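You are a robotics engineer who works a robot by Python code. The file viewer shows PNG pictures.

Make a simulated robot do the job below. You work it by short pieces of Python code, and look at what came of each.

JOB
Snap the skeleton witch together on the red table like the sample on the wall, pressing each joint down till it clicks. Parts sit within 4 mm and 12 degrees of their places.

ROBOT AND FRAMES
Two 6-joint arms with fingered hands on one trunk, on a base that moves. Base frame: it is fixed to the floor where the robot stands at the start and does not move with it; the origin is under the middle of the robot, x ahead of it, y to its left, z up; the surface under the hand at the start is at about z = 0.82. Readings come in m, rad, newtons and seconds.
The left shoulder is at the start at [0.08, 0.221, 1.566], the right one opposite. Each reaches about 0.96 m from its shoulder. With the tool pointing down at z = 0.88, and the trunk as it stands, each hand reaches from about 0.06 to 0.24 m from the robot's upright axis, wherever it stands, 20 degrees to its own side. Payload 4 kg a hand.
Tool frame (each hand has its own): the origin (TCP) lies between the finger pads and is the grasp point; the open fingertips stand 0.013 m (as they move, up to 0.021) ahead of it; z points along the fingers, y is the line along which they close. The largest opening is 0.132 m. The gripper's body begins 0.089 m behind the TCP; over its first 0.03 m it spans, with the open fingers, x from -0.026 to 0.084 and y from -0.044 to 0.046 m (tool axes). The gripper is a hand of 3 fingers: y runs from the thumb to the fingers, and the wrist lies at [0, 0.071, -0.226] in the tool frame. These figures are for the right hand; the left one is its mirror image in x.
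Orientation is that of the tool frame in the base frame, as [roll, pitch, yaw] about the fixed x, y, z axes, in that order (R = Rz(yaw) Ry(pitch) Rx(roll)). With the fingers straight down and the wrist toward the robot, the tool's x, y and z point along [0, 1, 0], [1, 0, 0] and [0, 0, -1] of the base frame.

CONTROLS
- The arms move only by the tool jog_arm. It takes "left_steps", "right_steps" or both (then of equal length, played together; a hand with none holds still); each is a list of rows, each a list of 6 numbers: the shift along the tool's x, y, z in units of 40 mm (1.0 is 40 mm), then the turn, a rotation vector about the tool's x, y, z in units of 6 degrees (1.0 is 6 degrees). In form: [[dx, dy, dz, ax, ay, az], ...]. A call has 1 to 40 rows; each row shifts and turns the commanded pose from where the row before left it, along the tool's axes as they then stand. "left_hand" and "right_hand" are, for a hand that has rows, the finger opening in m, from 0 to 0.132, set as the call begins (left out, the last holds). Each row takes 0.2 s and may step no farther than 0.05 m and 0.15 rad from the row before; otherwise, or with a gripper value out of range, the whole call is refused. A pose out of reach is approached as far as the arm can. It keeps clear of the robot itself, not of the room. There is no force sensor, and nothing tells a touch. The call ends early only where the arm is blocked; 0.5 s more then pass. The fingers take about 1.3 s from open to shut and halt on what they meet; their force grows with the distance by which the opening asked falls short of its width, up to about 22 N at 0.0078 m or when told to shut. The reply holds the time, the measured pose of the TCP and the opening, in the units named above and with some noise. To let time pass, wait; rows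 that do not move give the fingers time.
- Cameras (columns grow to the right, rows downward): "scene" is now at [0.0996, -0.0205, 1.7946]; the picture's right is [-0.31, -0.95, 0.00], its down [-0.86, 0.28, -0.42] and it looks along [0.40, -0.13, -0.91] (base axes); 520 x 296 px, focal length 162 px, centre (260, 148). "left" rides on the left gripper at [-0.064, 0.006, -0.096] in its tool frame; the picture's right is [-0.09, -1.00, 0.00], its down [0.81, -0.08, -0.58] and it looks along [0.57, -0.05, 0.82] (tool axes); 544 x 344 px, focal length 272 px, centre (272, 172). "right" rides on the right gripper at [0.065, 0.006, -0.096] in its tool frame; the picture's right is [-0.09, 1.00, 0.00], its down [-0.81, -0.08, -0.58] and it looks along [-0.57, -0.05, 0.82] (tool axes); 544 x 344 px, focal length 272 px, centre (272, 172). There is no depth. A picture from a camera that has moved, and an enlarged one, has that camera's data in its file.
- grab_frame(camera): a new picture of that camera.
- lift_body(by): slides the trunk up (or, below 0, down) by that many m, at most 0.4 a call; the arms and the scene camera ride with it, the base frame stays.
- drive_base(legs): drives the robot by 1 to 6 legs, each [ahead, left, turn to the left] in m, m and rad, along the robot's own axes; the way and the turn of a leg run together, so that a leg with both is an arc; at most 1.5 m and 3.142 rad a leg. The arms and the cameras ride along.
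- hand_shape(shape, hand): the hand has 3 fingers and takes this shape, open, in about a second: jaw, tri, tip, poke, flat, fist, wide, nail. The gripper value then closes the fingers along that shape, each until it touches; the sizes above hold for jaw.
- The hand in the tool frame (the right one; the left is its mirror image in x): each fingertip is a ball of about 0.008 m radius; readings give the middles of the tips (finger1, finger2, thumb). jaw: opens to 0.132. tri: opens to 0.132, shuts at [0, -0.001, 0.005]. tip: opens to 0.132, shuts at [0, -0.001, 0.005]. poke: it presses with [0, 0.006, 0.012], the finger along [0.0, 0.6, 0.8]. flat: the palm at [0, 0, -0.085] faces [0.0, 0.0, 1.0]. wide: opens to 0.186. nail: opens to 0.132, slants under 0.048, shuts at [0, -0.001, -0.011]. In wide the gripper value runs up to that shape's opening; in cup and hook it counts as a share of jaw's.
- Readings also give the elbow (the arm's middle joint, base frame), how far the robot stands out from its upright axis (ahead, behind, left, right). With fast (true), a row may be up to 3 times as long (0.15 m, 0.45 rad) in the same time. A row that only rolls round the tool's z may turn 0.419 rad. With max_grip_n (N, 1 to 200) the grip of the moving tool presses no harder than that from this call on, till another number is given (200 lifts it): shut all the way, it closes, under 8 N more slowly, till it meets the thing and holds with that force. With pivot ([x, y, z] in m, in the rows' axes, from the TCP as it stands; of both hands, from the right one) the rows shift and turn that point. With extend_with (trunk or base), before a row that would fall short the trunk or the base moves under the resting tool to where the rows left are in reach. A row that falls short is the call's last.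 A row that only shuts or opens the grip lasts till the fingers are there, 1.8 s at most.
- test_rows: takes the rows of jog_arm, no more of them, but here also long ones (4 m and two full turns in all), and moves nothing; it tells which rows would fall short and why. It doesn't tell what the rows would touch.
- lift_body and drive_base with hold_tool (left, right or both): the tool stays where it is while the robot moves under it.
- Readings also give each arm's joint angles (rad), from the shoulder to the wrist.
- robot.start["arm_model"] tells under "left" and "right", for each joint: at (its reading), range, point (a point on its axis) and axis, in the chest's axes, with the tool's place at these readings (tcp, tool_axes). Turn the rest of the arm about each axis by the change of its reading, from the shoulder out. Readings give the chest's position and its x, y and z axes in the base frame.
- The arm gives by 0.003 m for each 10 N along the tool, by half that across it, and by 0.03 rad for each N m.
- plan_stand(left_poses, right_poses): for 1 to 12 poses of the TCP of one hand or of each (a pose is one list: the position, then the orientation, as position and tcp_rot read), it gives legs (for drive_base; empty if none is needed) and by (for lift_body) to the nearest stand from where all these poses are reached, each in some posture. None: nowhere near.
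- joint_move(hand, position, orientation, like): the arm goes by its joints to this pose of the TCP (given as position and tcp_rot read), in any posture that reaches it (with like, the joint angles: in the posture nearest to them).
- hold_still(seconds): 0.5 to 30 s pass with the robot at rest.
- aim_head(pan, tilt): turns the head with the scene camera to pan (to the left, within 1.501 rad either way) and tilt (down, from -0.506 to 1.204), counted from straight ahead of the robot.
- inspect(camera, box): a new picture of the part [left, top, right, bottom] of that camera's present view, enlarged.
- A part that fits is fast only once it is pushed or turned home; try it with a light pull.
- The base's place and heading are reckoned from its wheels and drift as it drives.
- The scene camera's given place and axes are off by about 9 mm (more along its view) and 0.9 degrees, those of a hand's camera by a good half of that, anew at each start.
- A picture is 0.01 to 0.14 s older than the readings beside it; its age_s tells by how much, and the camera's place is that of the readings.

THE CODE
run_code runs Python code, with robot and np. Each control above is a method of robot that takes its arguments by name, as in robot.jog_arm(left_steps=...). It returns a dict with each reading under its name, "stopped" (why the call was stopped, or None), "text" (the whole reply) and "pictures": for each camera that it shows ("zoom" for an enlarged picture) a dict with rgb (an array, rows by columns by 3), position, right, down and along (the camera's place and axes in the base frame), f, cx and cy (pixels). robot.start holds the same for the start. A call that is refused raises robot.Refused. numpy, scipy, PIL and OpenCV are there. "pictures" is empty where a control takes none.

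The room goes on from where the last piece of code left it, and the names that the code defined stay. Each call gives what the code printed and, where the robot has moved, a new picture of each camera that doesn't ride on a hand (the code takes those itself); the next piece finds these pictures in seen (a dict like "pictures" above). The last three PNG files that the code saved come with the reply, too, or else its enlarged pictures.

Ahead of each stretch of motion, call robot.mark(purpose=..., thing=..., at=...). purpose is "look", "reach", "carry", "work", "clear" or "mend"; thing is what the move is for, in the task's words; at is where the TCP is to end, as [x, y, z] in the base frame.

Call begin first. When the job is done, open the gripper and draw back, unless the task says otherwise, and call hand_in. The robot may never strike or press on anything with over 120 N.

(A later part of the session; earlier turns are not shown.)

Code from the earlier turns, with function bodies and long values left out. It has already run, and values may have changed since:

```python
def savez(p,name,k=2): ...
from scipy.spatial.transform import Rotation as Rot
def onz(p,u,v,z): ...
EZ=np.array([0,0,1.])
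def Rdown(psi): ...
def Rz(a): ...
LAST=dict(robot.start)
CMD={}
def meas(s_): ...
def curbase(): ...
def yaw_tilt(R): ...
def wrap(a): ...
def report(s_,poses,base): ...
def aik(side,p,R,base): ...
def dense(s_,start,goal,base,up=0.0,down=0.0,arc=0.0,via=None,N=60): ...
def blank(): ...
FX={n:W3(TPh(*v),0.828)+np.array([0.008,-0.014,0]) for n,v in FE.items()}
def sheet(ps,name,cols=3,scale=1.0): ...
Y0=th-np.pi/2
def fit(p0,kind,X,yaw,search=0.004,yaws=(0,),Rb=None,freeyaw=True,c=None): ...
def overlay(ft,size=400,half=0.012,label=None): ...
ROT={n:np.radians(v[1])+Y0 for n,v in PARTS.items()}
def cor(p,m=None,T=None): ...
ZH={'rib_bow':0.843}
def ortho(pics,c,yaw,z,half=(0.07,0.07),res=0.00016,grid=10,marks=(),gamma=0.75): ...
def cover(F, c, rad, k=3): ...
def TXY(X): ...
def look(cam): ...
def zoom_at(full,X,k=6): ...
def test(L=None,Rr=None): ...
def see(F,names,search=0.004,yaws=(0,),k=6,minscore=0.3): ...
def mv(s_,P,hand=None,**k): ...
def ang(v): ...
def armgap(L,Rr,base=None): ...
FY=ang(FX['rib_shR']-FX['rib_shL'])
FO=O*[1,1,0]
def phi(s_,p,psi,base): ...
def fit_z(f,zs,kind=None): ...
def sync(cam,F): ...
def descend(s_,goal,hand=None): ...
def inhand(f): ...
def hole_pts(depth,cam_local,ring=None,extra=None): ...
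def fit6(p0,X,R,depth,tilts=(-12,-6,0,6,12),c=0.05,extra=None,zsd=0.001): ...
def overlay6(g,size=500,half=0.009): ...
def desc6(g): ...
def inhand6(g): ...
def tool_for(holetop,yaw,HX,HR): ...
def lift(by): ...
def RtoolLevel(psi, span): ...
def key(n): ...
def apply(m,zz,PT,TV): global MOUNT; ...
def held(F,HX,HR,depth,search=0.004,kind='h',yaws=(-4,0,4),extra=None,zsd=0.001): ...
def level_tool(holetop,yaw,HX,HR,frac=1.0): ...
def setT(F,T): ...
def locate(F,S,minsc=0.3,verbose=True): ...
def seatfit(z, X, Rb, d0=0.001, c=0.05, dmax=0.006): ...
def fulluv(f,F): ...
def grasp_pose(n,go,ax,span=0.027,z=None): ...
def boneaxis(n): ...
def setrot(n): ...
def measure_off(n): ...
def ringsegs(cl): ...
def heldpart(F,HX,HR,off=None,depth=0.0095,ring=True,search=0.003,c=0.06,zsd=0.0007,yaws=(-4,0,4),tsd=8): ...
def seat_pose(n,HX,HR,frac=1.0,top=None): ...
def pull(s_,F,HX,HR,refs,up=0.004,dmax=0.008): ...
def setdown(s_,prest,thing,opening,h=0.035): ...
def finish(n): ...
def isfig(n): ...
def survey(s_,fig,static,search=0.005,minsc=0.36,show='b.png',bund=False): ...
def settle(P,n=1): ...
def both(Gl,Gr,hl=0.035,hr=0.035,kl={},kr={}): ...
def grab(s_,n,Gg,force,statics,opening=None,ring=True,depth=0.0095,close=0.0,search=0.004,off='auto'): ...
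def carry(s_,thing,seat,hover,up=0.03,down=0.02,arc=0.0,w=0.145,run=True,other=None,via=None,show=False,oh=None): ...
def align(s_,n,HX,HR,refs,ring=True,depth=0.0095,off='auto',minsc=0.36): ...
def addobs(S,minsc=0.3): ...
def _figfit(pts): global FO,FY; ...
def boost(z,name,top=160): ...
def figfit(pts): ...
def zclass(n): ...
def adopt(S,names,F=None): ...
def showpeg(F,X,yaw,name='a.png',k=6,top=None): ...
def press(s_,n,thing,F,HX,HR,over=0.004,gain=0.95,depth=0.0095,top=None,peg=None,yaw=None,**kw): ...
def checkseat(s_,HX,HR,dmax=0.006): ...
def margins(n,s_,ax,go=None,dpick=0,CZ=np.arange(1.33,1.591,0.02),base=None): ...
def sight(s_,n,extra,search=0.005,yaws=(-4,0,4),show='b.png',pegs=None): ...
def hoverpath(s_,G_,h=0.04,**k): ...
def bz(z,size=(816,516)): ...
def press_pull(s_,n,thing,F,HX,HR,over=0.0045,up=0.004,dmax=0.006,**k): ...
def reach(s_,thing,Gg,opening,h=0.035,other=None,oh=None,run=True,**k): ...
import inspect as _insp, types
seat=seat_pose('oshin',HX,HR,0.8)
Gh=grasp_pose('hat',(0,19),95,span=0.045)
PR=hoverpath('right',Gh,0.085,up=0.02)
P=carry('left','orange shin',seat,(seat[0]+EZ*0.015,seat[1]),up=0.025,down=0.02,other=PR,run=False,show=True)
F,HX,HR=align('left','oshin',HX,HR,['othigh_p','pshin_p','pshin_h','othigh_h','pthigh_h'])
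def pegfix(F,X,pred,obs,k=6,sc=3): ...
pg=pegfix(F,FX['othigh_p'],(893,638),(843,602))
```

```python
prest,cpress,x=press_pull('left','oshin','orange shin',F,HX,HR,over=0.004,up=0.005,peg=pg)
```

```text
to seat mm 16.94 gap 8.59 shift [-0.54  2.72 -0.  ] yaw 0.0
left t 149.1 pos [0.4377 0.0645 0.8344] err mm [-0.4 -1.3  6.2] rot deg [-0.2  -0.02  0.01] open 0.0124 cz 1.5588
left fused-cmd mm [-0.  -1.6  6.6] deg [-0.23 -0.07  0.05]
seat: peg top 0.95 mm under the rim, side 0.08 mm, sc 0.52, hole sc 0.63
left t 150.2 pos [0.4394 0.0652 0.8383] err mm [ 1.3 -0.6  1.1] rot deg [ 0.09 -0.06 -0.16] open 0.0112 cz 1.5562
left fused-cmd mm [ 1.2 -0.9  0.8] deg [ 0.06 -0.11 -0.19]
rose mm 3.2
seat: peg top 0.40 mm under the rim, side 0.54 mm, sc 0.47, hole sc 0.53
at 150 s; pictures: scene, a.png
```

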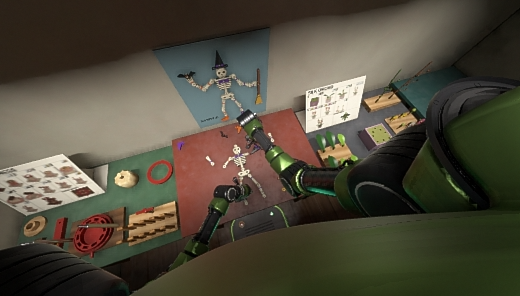

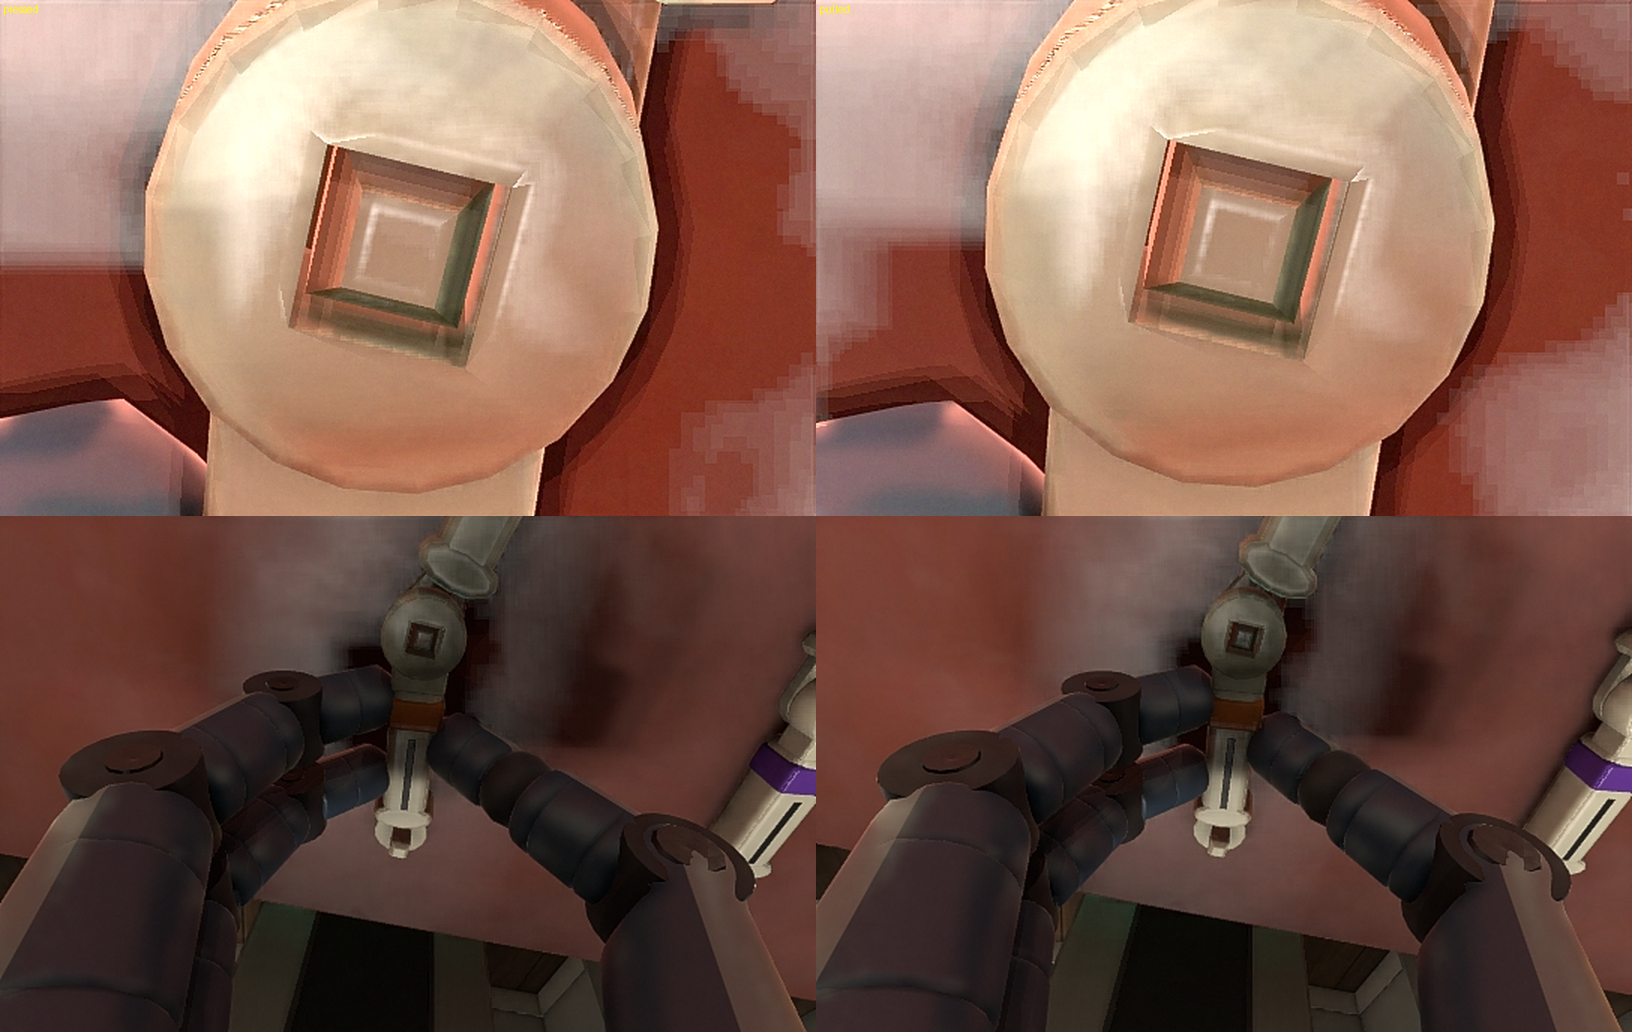

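```python
setdown('left',prest+EZ*0.0015,'orange shin',0.028,0.04); finish('oshin')
F,S=survey('left',['oshin_p','oshin_h','pshin_h','pshin_p','pthigh_h'],[],bund=True); CMD['left']=F['T']
print(TXY(FO)*1e3,np.degrees(wrap(FY-Y0)))
u3,a3=boneaxis('pupper'); print(a3); Gu=grasp_pose('pupper',u3*25,a3)
PL=hoverpath('left',Gu,0.085,up=0.02)
print(np.round([np.r_[TXY(p),p[2]]*1e3 for p,R in PL]).astype(int).tolist(), np.degrees(np.linalg.norm(yaw_tilt(PL[-1][1])[1])))
b=curbase(); b2=(*b[:3],1.51)
ph=FX['skull_p']+Rz(FY)@np.r_[0,0.019,0.003]
print('gap',armgap([(Gu[0]+EZ*0.04,Gu[1])],[(ph,Rdown(FY+np.radians(95)))],b2))
```

```text
left t 151.3 pos [0.4377 0.0642 0.8351] err mm [-0.4 -1.6  1.7] rot deg [-0.07  0.08 -0.05] open 0.0112 cz 1.5564
left t 153.6 pos [0.4379 0.0659 0.8738] err mm [-0.2  0.1  0.4] rot deg [-0.08 -0.04 -0.05] open 0.0289 cz 1.5563
figure at [-139.9  651.2] yaw 0.73 {'rib_shL': [0.0, -0.0], 'rib_neck': [0.0, 0.0]}
left fused-cmd mm [-0.5  0.4  0.9] deg [ 0.01 -0.07 -0.02]
oshin_p sc 0.36 d mm [0.11 3.11 0.  ] yaw -0.1
oshin_h sc 0.43 d mm [-0.2   2.77  0.  ] yaw 0.3
pshin_h sc 0.64 d mm [-1.51  1.41  0.  ] yaw 0.5
pshin_p sc 0.18 d mm [-1.27  1.55  0.  ] yaw 0.7
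left [ 8.48 -0.18  7.09] [0.21 0.12 0.14] sd [0.25 0.25 0.64] [0.06 0.07 0.06]
right [  0.32  -2.18 -12.02] [0.07 0.2  0.22] sd [0.32 0.35 0.68] [0.08 0.08 0.07]
{'bow_h': (0.8295, 0.8), 'hat_h': (0.8327, 1.0), 'peg': (0.8323, 0.6), 'rib_bow': (0.8432, 0.7), 'ring': (0.8334, 0.6), 'skull_h': (0.8386, 0.7)}
rms mm 0.03291099461201724 tips 0.7892118433786236 view rms 0.3269987351669311 0.014693307238946088
[('rib_bow', 'right', 6.2, [0.06, 0.1]), ('pshin_p', 'left', 68.2, [-0.0, 0.11]), ('rib_shR', 'left', 8.4, [0.02, 0.11]), ('rib_bow', 'left', 6.2, [0.1, -0.03])]
figure at [-139.7  649.9] yaw 0.17 {'oshin_h': [0.17, 0.75], 'pshin_h': [-0.17, -0.75]}
[-139.66699394  649.93085793] 0.1687932961119568
-59.93576072899824
left rows 23 min margin 0.08 max dq 0.18 zmin 0.882 wall 0.137 qend [-0.23  0.33  0.    1.16 -0.53 -1.89 -0.97]
[[-181, 405, 882], [-181, 406, 884], [-182, 408, 886], [-184, 411, 888], [-186, 415, 890], [-188, 419, 891], [-190, 424, 892], [-193, 430, 893], [-196, 436, 895], [-200, 443, 896], [-204, 451, 897], [-208, 460, 898], [-213, 469, 899], [-218, 480, 901], [-225, 493, 902], [-232, 508, 904], [-241, 526, 906], [-251, 547, 908], [-263, 571, 910], [-277, 599, 913], [-293, 631, 916], [-307, 659, 919], [-315, 674, 920], [-315, 674, 920]] 2.756556871536522
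gap 0.06705324310849758
at 154 s; pictures: scene, b.png
```

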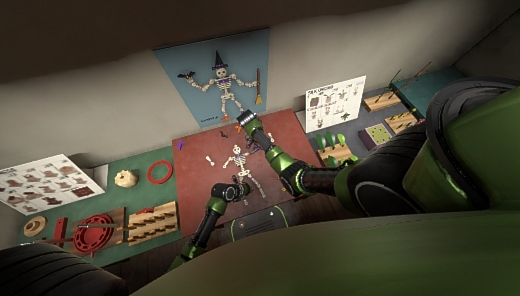

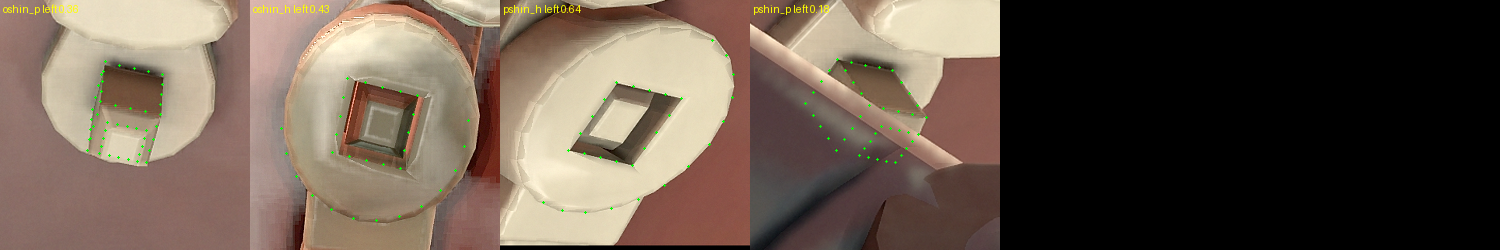

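```python
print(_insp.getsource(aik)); print(robot.start['arm_model']['left']['range'],robot.start['arm_model']['right']['range'])
b=curbase()
for cz in (1.47,1.48,1.49,1.50,1.51):
    bb=(*b[:3],cz); out=[]
    for z in (0.851,0.836,0.831):
        pp=FX['rib_shR']+Rz(FY)@np.r_[u3*0.025,0]; pp[2]=z; q,m=aik('left',pp,RtoolLevel(FY+np.radians(120),0.012),bb); out.append((np.round(q,2).tolist(),round(m,2)))
    print(cz,out)
for cz in (1.48,1.49,1.50,1.51,1.52):
  for ax in (95,105):
    bb=(*b[:3],cz); Gh=grasp_pose('hat',(0,19),ax,span=0.03); q,m=aik('right',*Gh,bb); out=[(np.round(q,2).tolist(),round(m,2))]
    for z in (0.851,0.831):
        pp=FX['skull_p']+Rz(FY)@np.r_[0,0.019,0]; pp[2]=z; q,m=aik('right',pp,RtoolLevel(FY+np.radians(ax),0.03),bb); out.append((np.round(q,2).tolist(),round(m,2)))
    print(cz,ax,out)
blank()
```

```text
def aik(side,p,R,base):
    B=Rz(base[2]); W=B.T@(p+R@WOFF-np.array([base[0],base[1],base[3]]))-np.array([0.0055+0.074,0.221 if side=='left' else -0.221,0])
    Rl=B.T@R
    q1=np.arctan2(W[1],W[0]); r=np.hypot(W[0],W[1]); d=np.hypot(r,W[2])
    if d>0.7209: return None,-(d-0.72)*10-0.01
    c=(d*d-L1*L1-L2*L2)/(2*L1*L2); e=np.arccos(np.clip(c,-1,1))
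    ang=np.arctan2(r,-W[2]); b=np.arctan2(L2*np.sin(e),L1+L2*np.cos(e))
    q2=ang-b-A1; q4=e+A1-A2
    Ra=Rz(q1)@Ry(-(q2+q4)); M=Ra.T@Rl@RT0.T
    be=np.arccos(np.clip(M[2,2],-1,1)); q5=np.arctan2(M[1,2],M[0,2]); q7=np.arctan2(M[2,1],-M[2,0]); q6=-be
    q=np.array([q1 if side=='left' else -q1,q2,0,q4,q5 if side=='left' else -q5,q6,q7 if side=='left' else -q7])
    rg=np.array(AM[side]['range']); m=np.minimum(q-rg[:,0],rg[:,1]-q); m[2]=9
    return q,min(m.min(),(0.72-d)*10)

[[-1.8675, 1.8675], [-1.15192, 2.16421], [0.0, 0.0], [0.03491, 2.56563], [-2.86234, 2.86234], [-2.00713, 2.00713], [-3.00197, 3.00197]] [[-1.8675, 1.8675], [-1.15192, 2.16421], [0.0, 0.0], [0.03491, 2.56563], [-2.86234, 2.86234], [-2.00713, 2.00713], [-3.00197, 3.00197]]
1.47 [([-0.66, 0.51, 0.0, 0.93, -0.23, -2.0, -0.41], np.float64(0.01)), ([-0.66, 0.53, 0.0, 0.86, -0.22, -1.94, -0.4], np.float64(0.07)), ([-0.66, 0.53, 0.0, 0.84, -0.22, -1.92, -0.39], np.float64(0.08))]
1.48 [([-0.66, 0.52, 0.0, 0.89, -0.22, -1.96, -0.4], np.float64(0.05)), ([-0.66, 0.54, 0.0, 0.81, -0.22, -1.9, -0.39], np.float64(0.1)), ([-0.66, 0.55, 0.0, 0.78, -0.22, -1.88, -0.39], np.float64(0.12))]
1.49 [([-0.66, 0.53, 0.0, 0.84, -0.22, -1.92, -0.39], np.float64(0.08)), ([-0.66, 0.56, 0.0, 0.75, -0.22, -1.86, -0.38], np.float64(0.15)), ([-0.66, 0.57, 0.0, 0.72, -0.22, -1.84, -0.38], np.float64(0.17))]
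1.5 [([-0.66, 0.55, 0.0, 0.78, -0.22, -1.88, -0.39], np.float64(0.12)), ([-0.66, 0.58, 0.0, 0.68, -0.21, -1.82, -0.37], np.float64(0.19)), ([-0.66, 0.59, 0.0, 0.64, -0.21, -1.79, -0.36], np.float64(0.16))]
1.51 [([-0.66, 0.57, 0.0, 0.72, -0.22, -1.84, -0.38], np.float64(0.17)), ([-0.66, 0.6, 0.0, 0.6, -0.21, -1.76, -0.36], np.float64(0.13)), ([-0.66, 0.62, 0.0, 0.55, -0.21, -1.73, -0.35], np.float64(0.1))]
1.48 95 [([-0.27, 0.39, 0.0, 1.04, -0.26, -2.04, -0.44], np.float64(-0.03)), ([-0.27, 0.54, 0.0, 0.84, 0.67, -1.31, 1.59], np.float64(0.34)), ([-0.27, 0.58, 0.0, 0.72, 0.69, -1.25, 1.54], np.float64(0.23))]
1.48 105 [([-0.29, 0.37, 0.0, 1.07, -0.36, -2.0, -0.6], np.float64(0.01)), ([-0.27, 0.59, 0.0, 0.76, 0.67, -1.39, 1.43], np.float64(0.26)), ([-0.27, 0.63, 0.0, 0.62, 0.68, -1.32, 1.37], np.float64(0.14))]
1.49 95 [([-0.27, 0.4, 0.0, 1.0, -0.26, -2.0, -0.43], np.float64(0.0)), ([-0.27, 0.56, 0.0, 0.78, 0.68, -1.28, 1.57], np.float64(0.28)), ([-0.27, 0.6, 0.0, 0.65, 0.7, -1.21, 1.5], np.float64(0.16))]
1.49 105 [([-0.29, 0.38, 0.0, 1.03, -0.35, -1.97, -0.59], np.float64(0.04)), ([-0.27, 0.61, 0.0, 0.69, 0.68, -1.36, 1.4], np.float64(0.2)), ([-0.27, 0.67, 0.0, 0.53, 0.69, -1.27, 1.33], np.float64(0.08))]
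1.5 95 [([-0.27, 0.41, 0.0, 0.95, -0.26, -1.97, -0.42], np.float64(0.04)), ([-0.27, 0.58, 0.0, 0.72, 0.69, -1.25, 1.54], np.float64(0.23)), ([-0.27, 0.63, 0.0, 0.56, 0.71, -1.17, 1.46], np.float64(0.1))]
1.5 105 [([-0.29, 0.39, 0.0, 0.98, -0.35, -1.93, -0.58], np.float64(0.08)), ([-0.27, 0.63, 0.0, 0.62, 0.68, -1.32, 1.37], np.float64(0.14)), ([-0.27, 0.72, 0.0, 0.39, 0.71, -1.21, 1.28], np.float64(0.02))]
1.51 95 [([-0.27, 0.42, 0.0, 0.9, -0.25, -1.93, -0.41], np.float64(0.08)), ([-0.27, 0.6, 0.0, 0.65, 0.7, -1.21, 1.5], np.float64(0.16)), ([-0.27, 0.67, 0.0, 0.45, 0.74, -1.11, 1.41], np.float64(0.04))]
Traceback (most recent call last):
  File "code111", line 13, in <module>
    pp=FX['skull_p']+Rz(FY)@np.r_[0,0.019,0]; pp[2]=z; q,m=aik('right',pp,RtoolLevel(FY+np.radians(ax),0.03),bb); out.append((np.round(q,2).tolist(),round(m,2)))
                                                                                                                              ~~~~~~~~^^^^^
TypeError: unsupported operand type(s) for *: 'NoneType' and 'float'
at 154 s; pictures: none, as the robot has not moved
```

```python
Gu=grasp_pose('pupper',u3*25,a3+180)
r=reach('left','purple upper arm',Gu,0.028,h=0.094,up=0.015)
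Gh=grasp_pose('hat',(0,19),98,span=0.03)
robot.mark(purpose='reach',thing='hat',at=[float(x) for x in Gh[0]])
r=lift(1.502-LAST['chest position'][2]); print(meas('right')[0],meas('left')[0])
F=look('right'); S=see(F,['hat_h'],search=0.005,yaws=(-4,0,4)); S.update(see(F,['pfore_h','pfore_p','phand_h','phand_p','ofore_h','ofore_p','ohand_h','rib_shR'],search=0.005))
sheet([overlay(f,250) for f in S.values()],'b.png',6); savez(F,'l.png')
sheet([ortho(cover(F,FX['hat_h']+Rz(ROT['hat'])@np.r_[0,0.02,0],0.05),FX['hat_h'],ROT['hat'],0.833,(0.05,0.07),0.00016)],'a.png',1)
```

```text
left rows 9 min margin 0.69 max dq 0.13 zmin 0.885 wall 0.138 qend [-0.01  0.13  0.    1.45  0.6  -1.31  1.94]
gap 0.096 lean 0.0 max tilt 3
left t 156.6 pos [0.7355 0.1226 0.9277] err mm [ 1.6 -1.1 -1.5] rot deg [ 0.07  0.13 -0.2 ] open 0.0285 cz 1.5575
cz 1.5575 -> 1.5027 None
[ 0.6429 -0.1487  0.8641] [0.7356 0.1212 0.8738]
right fused-cmd mm [-1.3 -0.2 -1.2] deg [0.47 0.14 0.26]
hat_h sc 0.64 d mm [-0.55 -0.57  0.  ] yaw 122.0
pfore_h sc 0.73 d mm [-0.38 -0.59  0.  ] yaw 117.0
pfore_p sc 0.48 d mm [-0.4 -0.3  0. ] yaw 116.7
phand_h sc 0.11 d mm [ 1.5  -3.31  0.  ] yaw -12.7
phand_p sc 0.01 d mm [-3.8   2.15  0.  ] yaw -16.1
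ofore_h sc 0.61 d mm [-2.84  2.42  0.  ] yaw -45.2
ofore_p sc 0.21 d mm [0.48 1.34 0.  ] yaw -44.3
rib_shR sc 0.29 d mm [ 0.49 -0.05  0.  ] yaw 1.4
at 158 s; pictures: scene, b.png, l.png, a.png
```

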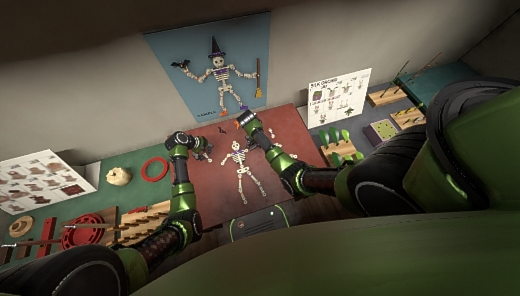

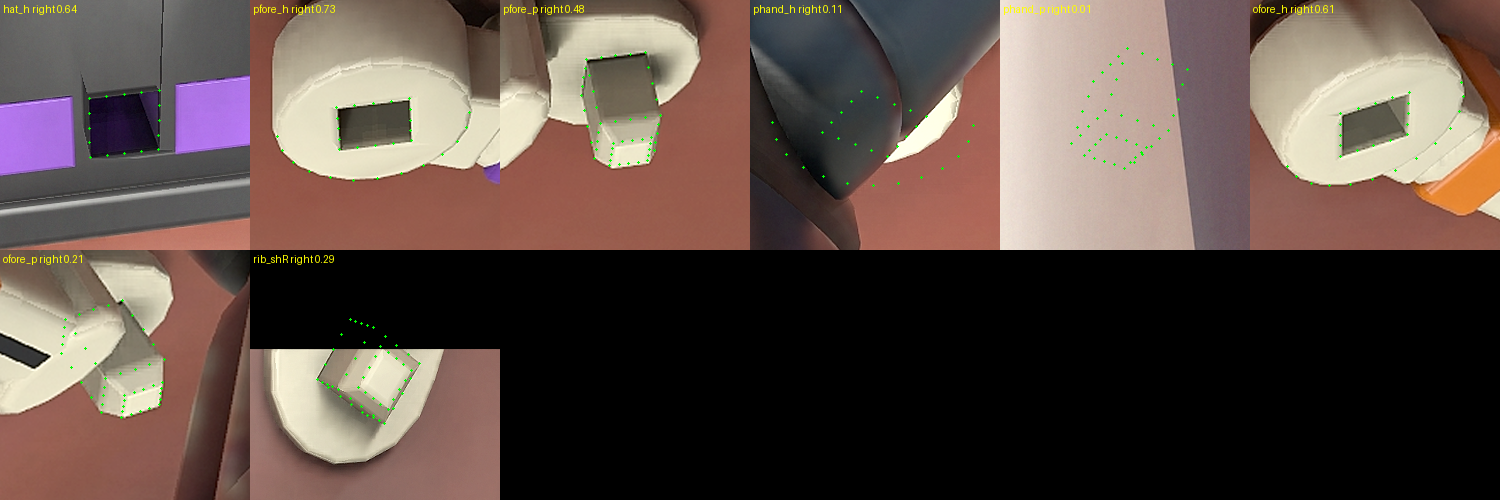

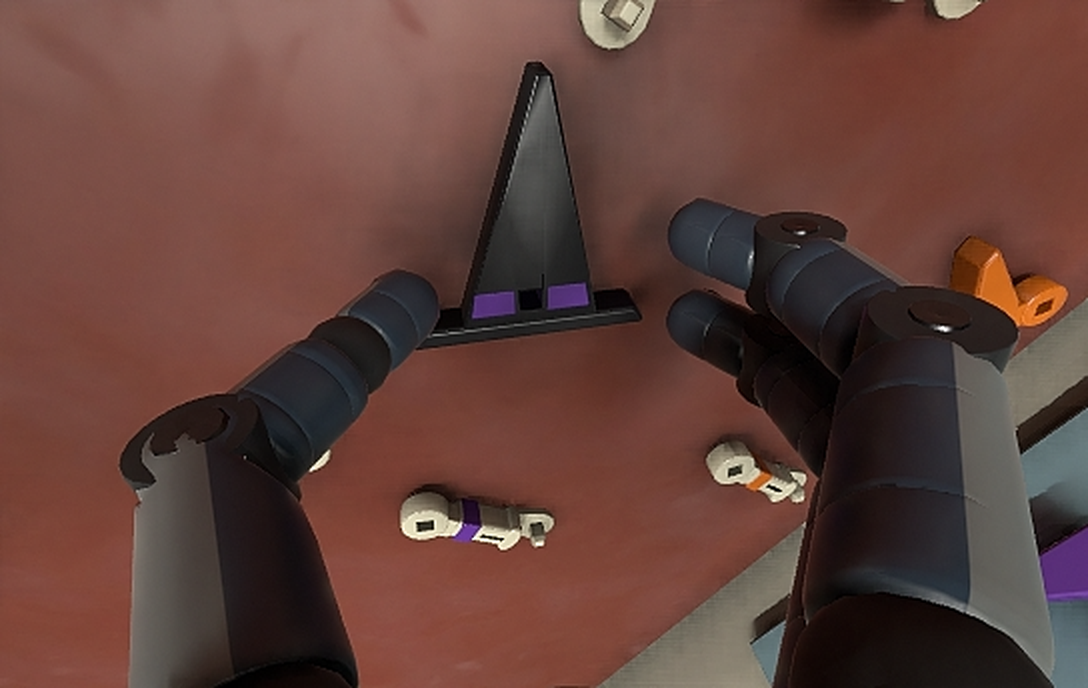

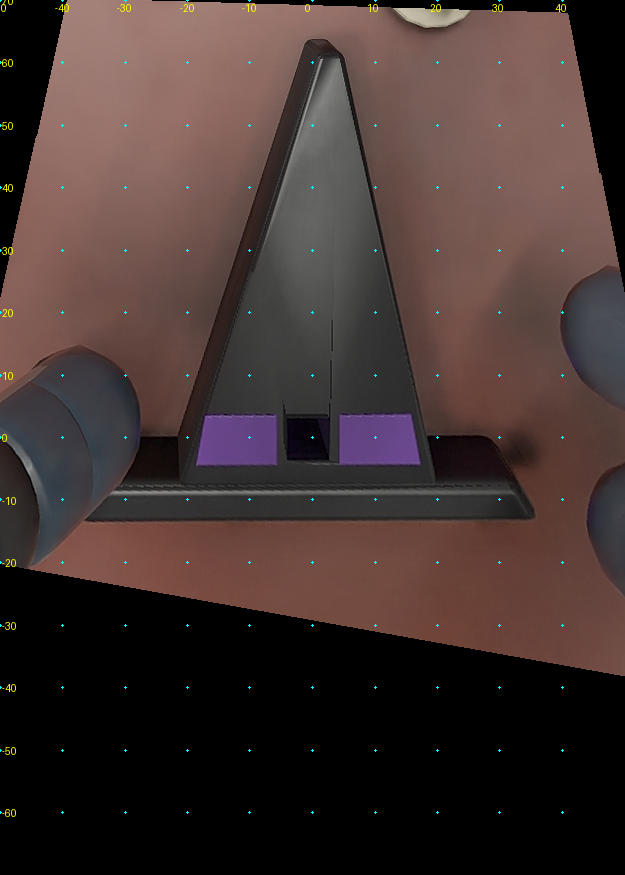

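```python
ok={k:f for k,f in S.items() if f['score']>0.4}; addobs(ok,0.4); locate(F,{k:ok[k] for k in ('hat_h','pfore_h','pfore_p')}); adopt(ok,['hat_h','ofore_h'],F); CMD['right']=F['T']; ROT['hat']=S['hat_h']['yaw']; ROT['pfore']=S['pfore_h']['yaw']; ROT['ofore']=S['ofore_h']['yaw']
Gh=grasp_pose('hat',(1,13.5),101,span=0.033,z=0.8352); print(aik('right',*Gh,curbase())[1])
D,tl=dense('right',CMD['right'],Gh,curbase()); P=[D[i] for i in (14,32,48,57,59)]; report('right',P,curbase())
print([ (np.round((p-Gh[0])*1e3,1).tolist(), round(np.degrees(Rot.from_matrix(R@Gh[1].T).magnitude()),1)) for p,R in P])
if test(None,P):
    robot.mark(purpose='reach',thing='hat',at=[float(x) for x in Gh[0]])
    mv('right',P,hand=0.05)
    F=look('right'); S=see(F,['hat_h','pfore_h','pfore_p','ofore_h'],search=0.003); locate(F,S,0.38); print(F['T'][0]); savez(F,'l.png')
```

```text
locate: corr mm [0.45 0.6  0.09] mrad [ 0.02 -0.12 -0.52] res {'hat_h': np.float64(0.7), 'pfore_h': np.float64(0.5), 'pfore_p': np.float64(0.6)} vs cmd [-0.82  0.4  -1.1 ]
0.07435316541504267
right rows 5 min margin 0.07 max dq 0.11 zmin 0.835 wall 0.127 qend [-0.27  0.41  0.    0.93 -0.31 -1.93 -0.51]
[([-2.6, 4.1, 22.2], np.float64(11.6)), ([-1.6, 2.4, 13.3], np.float64(8.1)), ([-0.6, 1.0, 5.4], np.float64(4.4)), ([-0.1, 0.2, 1.0], np.float64(1.1)), ([0.0, 0.0, 0.0], np.float64(0.0))]
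right t 159.3 pos [ 0.6458 -0.1554  0.835 ] err mm [-0.8 -1.9 -0.2] rot deg [-0.3  -0.04 -0.47] open 0.0497 cz 1.5025
right fused-cmd mm [-1.  -1.6 -1. ] deg [-0.26  0.01 -0.47]
hat_h sc 0.62 d mm [-1.16 -0.27  0.  ] yaw 122.3
pfore_h sc 0.67 d mm [-1.02  0.88  0.  ] yaw 116.8
pfore_p sc 0.46 d mm [-1.52  1.11  0.  ] yaw 116.4
ofore_h sc 0.57 d mm [-2.4   0.43  0.  ] yaw -44.8
locate: corr mm [0.81 0.99 1.12] mrad [-0.18 -0.08  0.03] res {'hat_h': np.float64(0.1), 'pfore_h': np.float64(0.1), 'pfore_p': np.float64(0.6), 'ofore_h': np.float64(0.5)} vs cmd [-0.15 -0.57  0.15]
[ 0.64647955 -0.15401992  0.83534823]
at 159 s; pictures: scene, l.png
```

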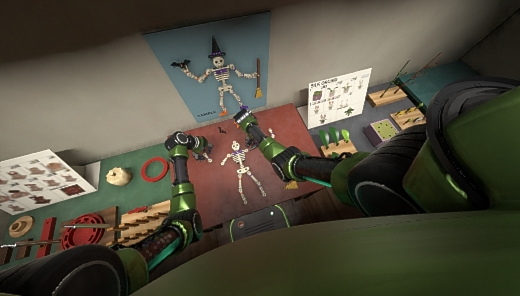

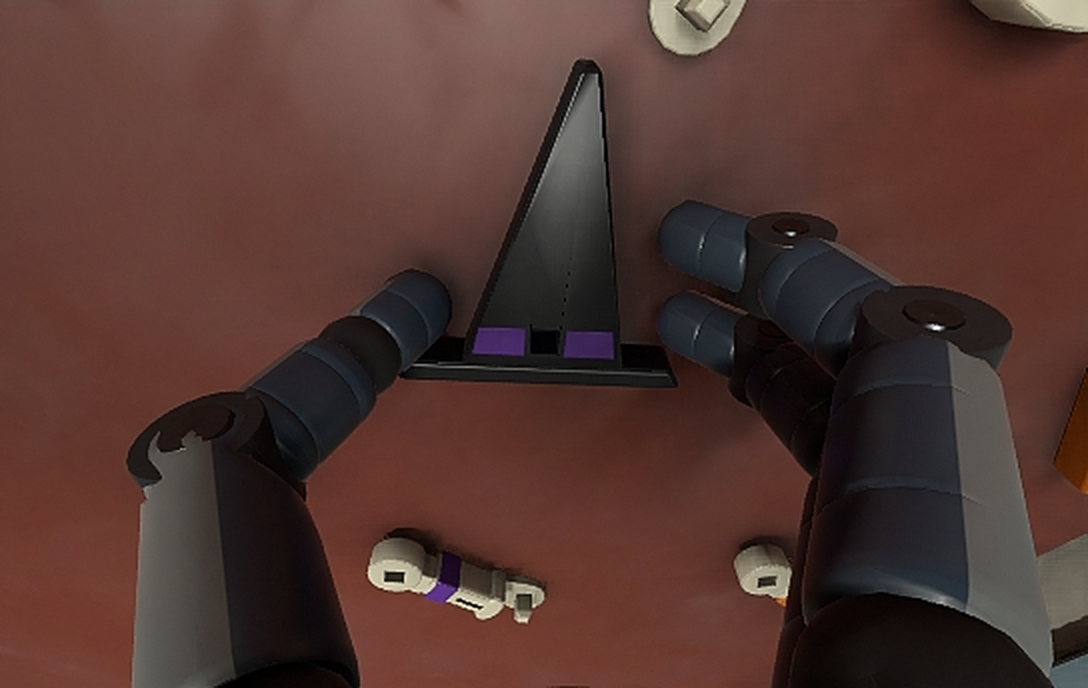

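```python
r=mv('right',[CMD['right']],hand=0.0,max_grip_n=200); print(r['right_fingertips'])
F=look('right'); S=see(F,['pfore_h','pfore_p','ofore_h'],search=0.003); locate(F,S,0.38); p,R=F['T']
DH=ZH['hat_h']-0.824
g=heldpart(F,R.T@(FX['hat_h']-p),R.T@Rz(ROT['hat']),None,depth=DH,ring=False,search=0.004)
savez(F,'l.png'); sheet([overlay6(g,600,0.009),bz(g['pic'])],'a.png',2); HX,HR=inhand6(g)
```

```text
right t 161.0 pos [ 0.6458 -0.1554  0.8349] err mm [-0.8 -1.9 -0.3] rot deg [-0.33 -0.12 -0.41] open 0.0306 cz 1.5025
[[0.0134, 0.0189, 0.0045], [-0.0124, 0.021, 0.0052], [0.0002, -0.0224, 0.0024]]
right fused-cmd mm [-1.  -1.6 -1.1] deg [-0.27 -0.06 -0.46]
pfore_h sc 0.67 d mm [-0.93  0.78  0.  ] yaw 117.0
pfore_p sc 0.46 d mm [-1.36  1.03  0.  ] yaw 116.6
ofore_h sc 0.23 d mm [-2.17  0.4   0.  ] yaw -44.4
locate: corr mm [0.85 0.18 0.61] mrad [-0.16 -0.13  0.05] res {'pfore_h': np.float64(0.4), 'pfore_p': np.float64(0.5)} vs cmd [-0.12 -1.42 -0.46]
sc 0.65 top(tool) [-14.4   -2.98   2.23] bottom(tool) [-15.01  -3.41  10.92] lean toward tool x,y deg [4.  2.8] world z 0.8325 yaw 125.5
at 161 s; pictures: scene, l.png, a.png
```

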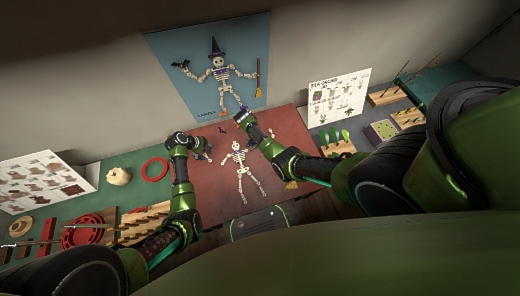

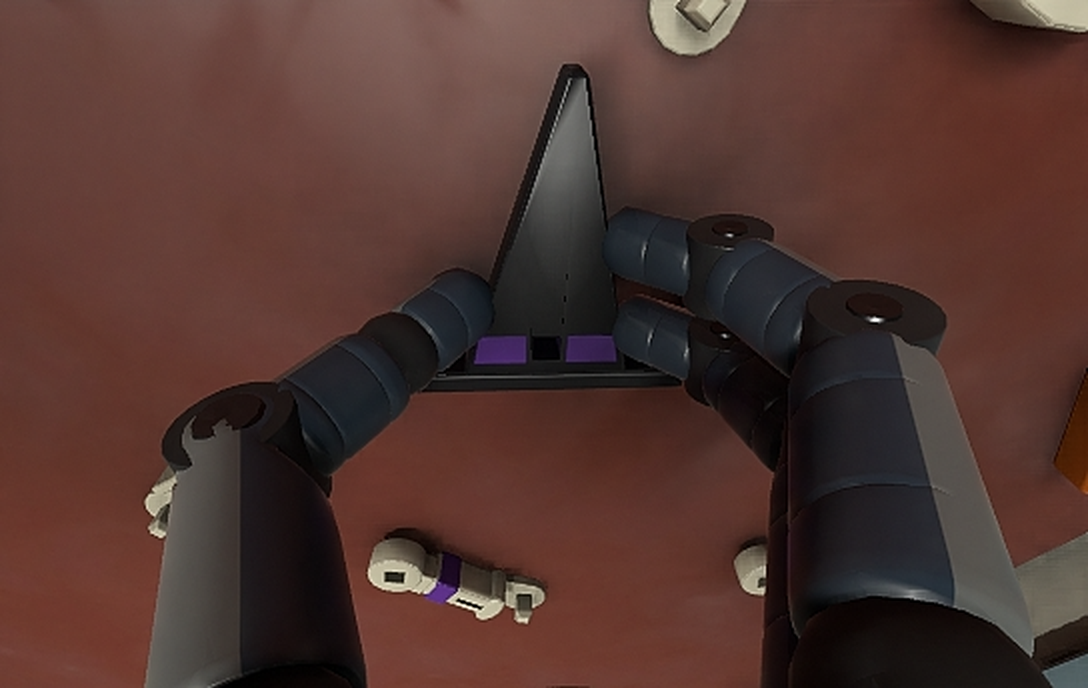

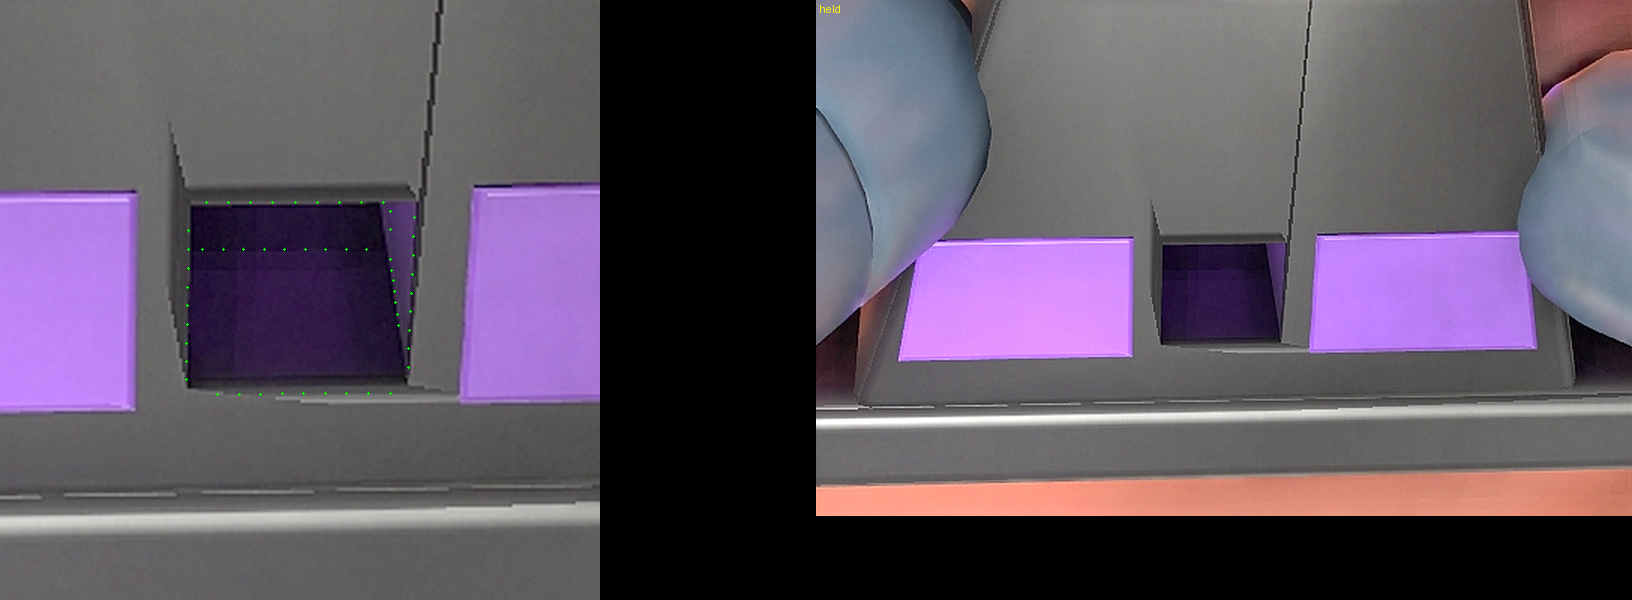

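```python
zh=zoom_at(F,g['X']); zh['name']='hat'; fh=fit(zh,'h',np.r_[g['X'][:2],ZH['hat_h']],ROT['hat']+np.radians(3),search=0.002,yaws=(-3,0,3)); print(fh['score'],np.degrees(fh['yaw']-Y0),np.round((fh['X']-g['X'])*1e3,2))
q=cor(g['pic'],T=F['T']); a_=onz(q,(901-816)/1.5,360/1.5,ZH['hat_h']); b_=onz(q,(1536-816)/1.5,349/1.5,ZH['hat_h']); yawb=ang(b_-a_); print('band yaw',np.degrees(wrap(yawb-Y0)),np.linalg.norm(b_-a_))
p,R=F['T']; HX=R.T@(fh['X']-p); HR=R.T@Rz(yawb); print(np.round(HX*1e3,2)); HATREF=zh['rgb'].copy(); HATF=F
seat=seat_pose('hat',HX,HR,1.0,top=ZH['hat_h']); 
for dz in (0.015,0,-0.004): print(aik('right',seat[0]+EZ*dz,seat[1],curbase())[1])
P=carry('right','hat',seat,(seat[0]+EZ*0.015,seat[1]),up=0.025,down=0.02,run=False,show=True)
print(test(None,P)); sheet([overlay(fh,500)],'a.png',1)
```

```text
0.6056539840017131 126.35243009392549 [-0.09  0.31  0.26]
band yaw 126.62307698152479 0.03593232234097474
[-14.08  -2.92   1.97]
0.2245909021898551
0.1323640619065547
0.10743699833917542
right rows 20 min margin 0.04 max dq 0.15 zmin 0.849 wall 0.063 qend [-0.27  0.56  0.    0.74  0.69 -1.27  1.53]
rows 24 gap 0.058 max tilt 18
[[-24, 664, 839], [-24, 664, 847], [-24, 664, 849], [-25, 665, 856], [-29, 667, 863], [-34, 671, 866], [-41, 675, 868], [-47, 680, 869], [-55, 685, 870], [-62, 690, 870], [-69, 695, 871], [-76, 700, 871], [-83, 704, 871], [-91, 710, 871], [-99, 715, 871], [-107, 720, 871], [-114, 725, 870], [-121, 730, 869], [-127, 734, 868], [-133, 738, 866], [-136, 741, 863], [-139, 742, 853], [-139, 742, 850], [-139, 742, 850]]
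True
at 161 s; pictures: scene, a.png
```

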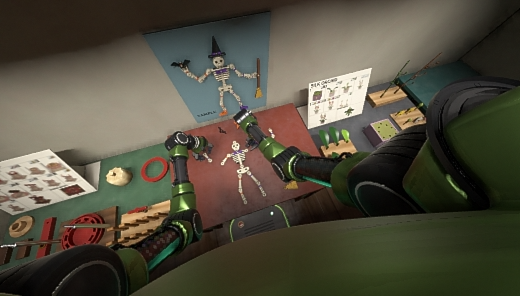

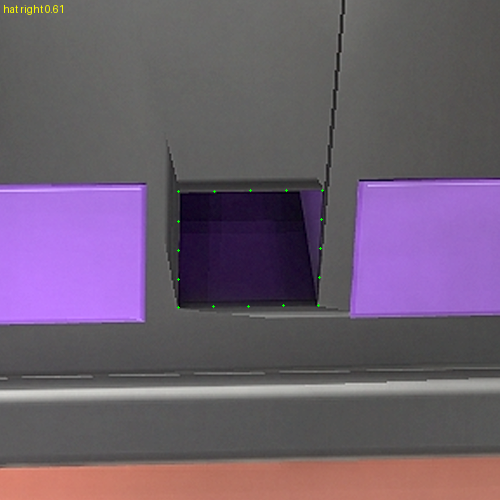

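```python
def sweep(P,HX,HR,pts):
    pts=np.array(pts,float)*1e-3
    for i,(p,R) in enumerate(P):
        W=p+(HX+pts@HR.T)@R.T; print(i,[ (int(TXY(w)[0]*1e3),int(TXY(w)[1]*1e3),round((w[2]-0.821)*1e3,1)) for w in W])
hp=[(3,62,-11.7),(-36,-12,-11.7),(36,-12,-11.7)]
sweep(P,HX,HR,hp); blank()
```

```text
0 [(-63, 636, np.float64(4.7)), (19, 650, np.float64(4.3)), (-24, 707, np.float64(4.4))]
1 [(-63, 636, np.float64(12.7)), (19, 650, np.float64(12.3)), (-24, 707, np.float64(12.4))]
2 [(-63, 637, np.float64(13.9)), (18, 650, np.float64(13.4)), (-24, 708, np.float64(17.0))]
3 [(-64, 639, np.float64(18.9)), (17, 652, np.float64(18.0)), (-25, 709, np.float64(28.3))]
4 [(-71, 647, np.float64(25.6)), (11, 652, np.float64(22.3)), (-25, 712, np.float64(37.6))]
5 [(-79, 657, np.float64(29.8)), (3, 651, np.float64(22.9)), (-24, 715, np.float64(41.5))]
6 [(-87, 667, np.float64(33.6)), (-6, 651, np.float64(23.2)), (-25, 718, np.float64(42.9))]
7 [(-95, 678, np.float64(36.8)), (-17, 651, np.float64(23.6)), (-27, 720, np.float64(42.9))]
8 [(-103, 689, np.float64(39.7)), (-29, 652, np.float64(23.8)), (-29, 722, np.float64(42.3))]
9 [(-110, 700, np.float64(41.4)), (-42, 653, np.float64(25.1)), (-32, 723, np.float64(40.8))]
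10 [(-115, 710, np.float64(41.7)), (-54, 655, np.float64(27.7)), (-36, 723, np.float64(38.7))]
11 [(-120, 719, np.float64(40.6)), (-65, 656, np.float64(31.0)), (-39, 723, np.float64(37.0))]
12 [(-125, 729, np.float64(39.1)), (-78, 659, np.float64(33.8)), (-44, 723, np.float64(36.0))]
13 [(-129, 738, np.float64(37.6)), (-91, 664, np.float64(35.7)), (-49, 722, np.float64(35.6))]
14 [(-132, 748, np.float64(36.5)), (-105, 669, np.float64(36.6)), (-56, 721, np.float64(35.4))]
15 [(-135, 758, np.float64(35.7)), (-119, 676, np.float64(36.5)), (-63, 721, np.float64(35.2))]
16 [(-137, 766, np.float64(35.0)), (-132, 683, np.float64(35.9)), (-70, 720, np.float64(34.8))]
17 [(-138, 774, np.float64(34.1)), (-145, 691, np.float64(34.9)), (-79, 719, np.float64(34.1))]
18 [(-138, 780, np.float64(32.8)), (-156, 699, np.float64(33.4)), (-87, 717, np.float64(32.8))]
19 [(-137, 785, np.float64(30.8)), (-166, 707, np.float64(31.1)), (-95, 716, np.float64(30.8))]
20 [(-135, 788, np.float64(28.2)), (-173, 713, np.float64(28.2)), (-101, 715, np.float64(28.2))]
21 [(-137, 789, np.float64(18.0)), (-175, 715, np.float64(18.0)), (-103, 715, np.float64(18.0))]
22 [(-137, 789, np.float64(15.0)), (-175, 715, np.float64(15.0)), (-103, 715, np.float64(15.0))]
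23 [(-137, 789, np.float64(15.0)), (-175, 715, np.float64(15.0)), (-103, 715, np.float64(15.0))]
at 161 s; pictures: _.png
```

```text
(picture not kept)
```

```python
r=carry('right','hat',seat,(seat[0]+EZ*0.020,seat[1]),up=0.025,down=0.015)
F=look('right'); savez(F,'l.png'); S=see(F,['skull_p','skull_h','rib_shR','oupper_h','oupper_p','bow_h'],search=0.004)
p,R=F['T']; zh=zoom_at(F,p+R@HX); zh['name']='hat'; fh=fit(zh,'h',p+R@HX,0.0,search=0.002,yaws=(-2,0,2),Rb=R@HR,c=0.06); print(fh['score'],np.degrees(fh['yaw']),np.round(R.T@(fh['X']-p)*1e3,2))
sheet([overlay(f,270) for f in S.values()]+[overlay(fh,270)],'a.png',6)
```

```text
right rows 19 min margin 0.05 max dq 0.15 zmin 0.850 wall 0.063 qend [-0.27  0.55  0.    0.77  0.69 -1.29  1.54]
rows 23 gap 0.057 max tilt 18
right t 165.8 pos [ 0.7521 -0.0665  0.8539] err mm [-0.  -2.4 -0.8] rot deg [-0.3   0.06 -0.41] open 0.0294 cz 1.5025
right fused-cmd mm [ 0.9 -2.7 -1.4] deg [-0.33  0.03 -0.44]
skull_p sc 0.07 d mm [-0.53  1.07  0.  ] yaw 13.4
skull_h sc 0.83 d mm [1.05 0.1  0.  ] yaw -0.1
rib_shR sc 0.45 d mm [ 1.23 -0.17  0.  ] yaw 1.3
oupper_h sc 0.68 d mm [ 0.62 -0.01  0.  ] yaw 0.3
oupper_p sc 0.01 d mm [ 3.81 -5.05  0.  ] yaw 1.2
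bow_h sc 0.68 d mm [ 0.64 -0.01  0.  ] yaw -0.8
0.7098462973835794 1.237105110647544 [-14.13  -3.89   1.94]
at 166 s; pictures: scene, l.png, a.png
```

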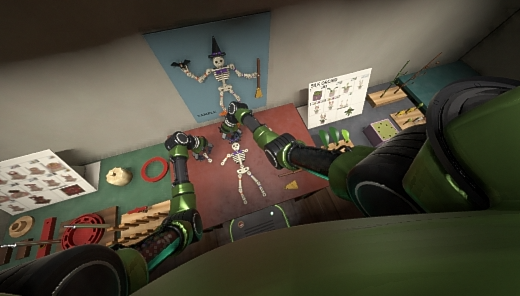

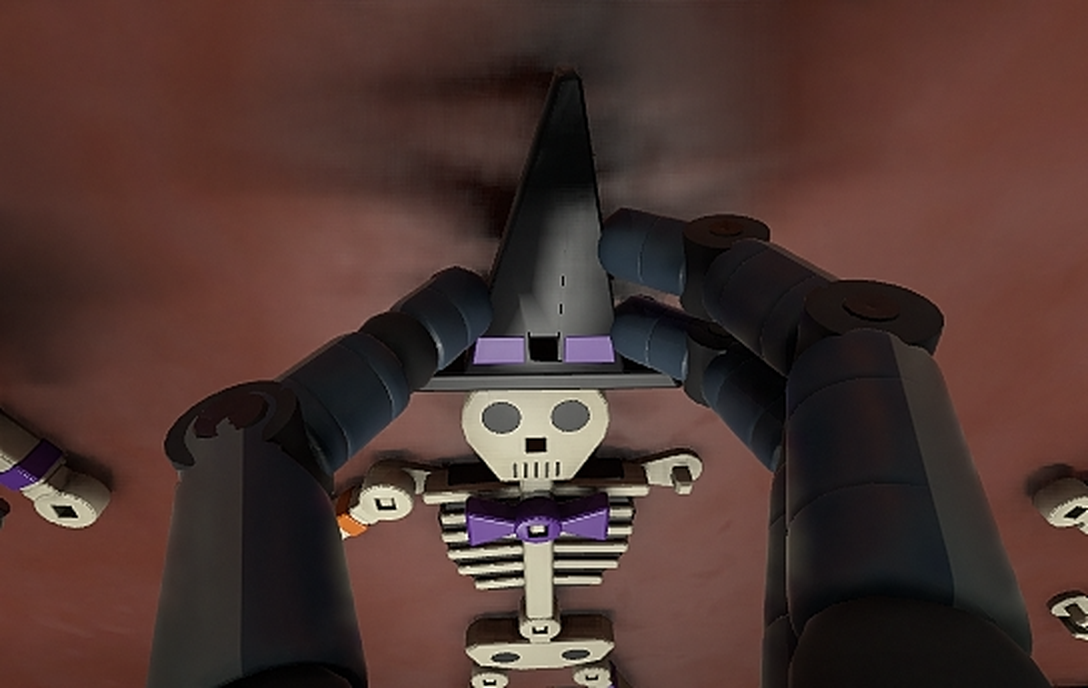

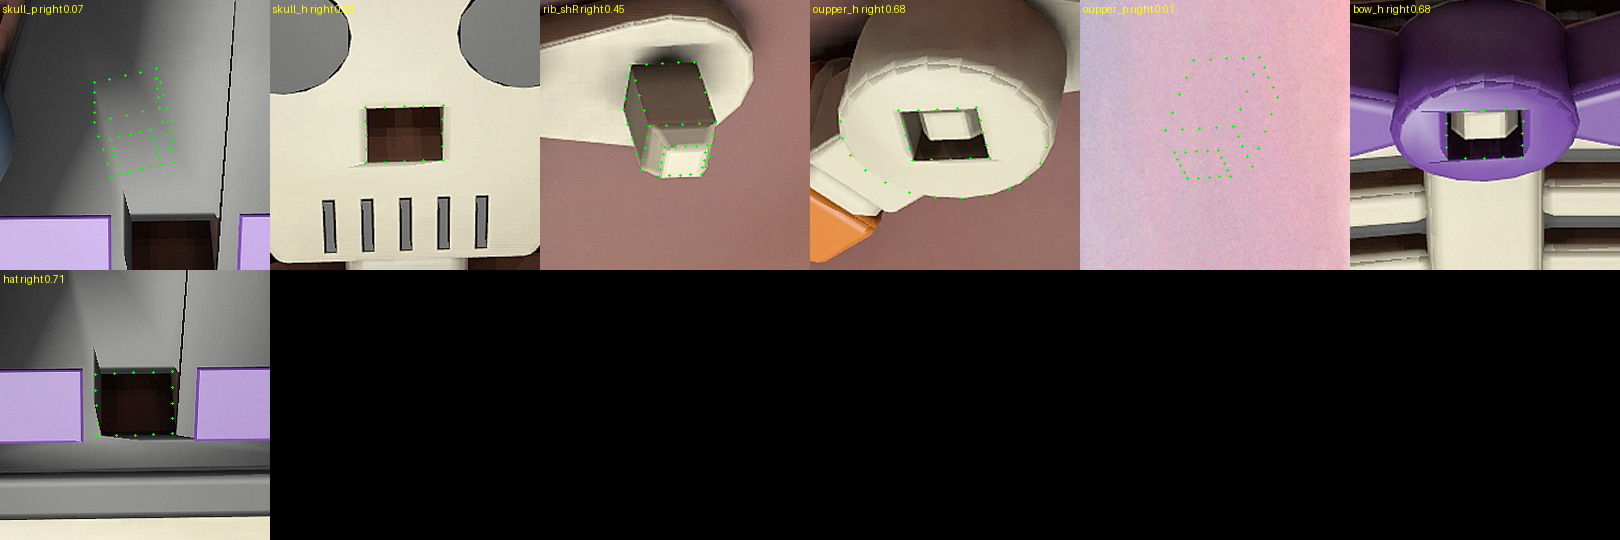

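```python
def pmask(im):
    im=im.astype(float); return (im[...,2]>im[...,1]*1.18+4)&(im[...,0]>im[...,1]*1.02)&(im[...,2]>np.percentile(im[...,2],60))
from scipy import ndimage as ndi
def bands(im):
    m=ndi.binary_opening(pmask(im),iterations=3); lb,n=ndi.label(m); sz=ndi.sum(m,lb,range(1,n+1)); o=[]
    for i in np.argsort(-sz)[:2]:
        yy,xx=np.nonzero(lb==i+1); o.append((xx.mean(),yy.mean(),xx.min(),xx.max(),yy.min(),yy.max(),len(xx)))
    return np.array(sorted(o))
print(np.round(bands(HATREF),1)); print(np.round(bands(zh['rgb']),1))
z0=zoom_at(HATF,HATF['T'][0]+HATF['T'][1]@HX) if False else None
Sg={k:f for k,f in S.items() if f['score']>0.4}; locate(F,Sg); addobs(Sg,0.4)
sheet([dict(rgb=HATREF),dict(rgb=zh['rgb'])],'a.png',2,1.5)
```

```text
[[  134.    173.6    48.    212.    113.    216.  12706. ]
 [  402.9   171.2   328.    480.    130.    211.  11467. ]]
[[  130.4   176.9    51.    204.    137.    215.  11430. ]
 [  395.6   174.3   322.    474.    135.    213.  11117. ]]
locate: corr mm [-0.95  0.01 -0.04] mrad [-0.42  0.03 -0.75] res {'skull_h': np.float64(1.5), 'rib_shR': np.float64(1.7), 'oupper_h': np.float64(1.0), 'bow_h': np.float64(1.2)} vs cmd [-0.08 -2.73 -1.39]
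at 166 s; pictures: a.png
```

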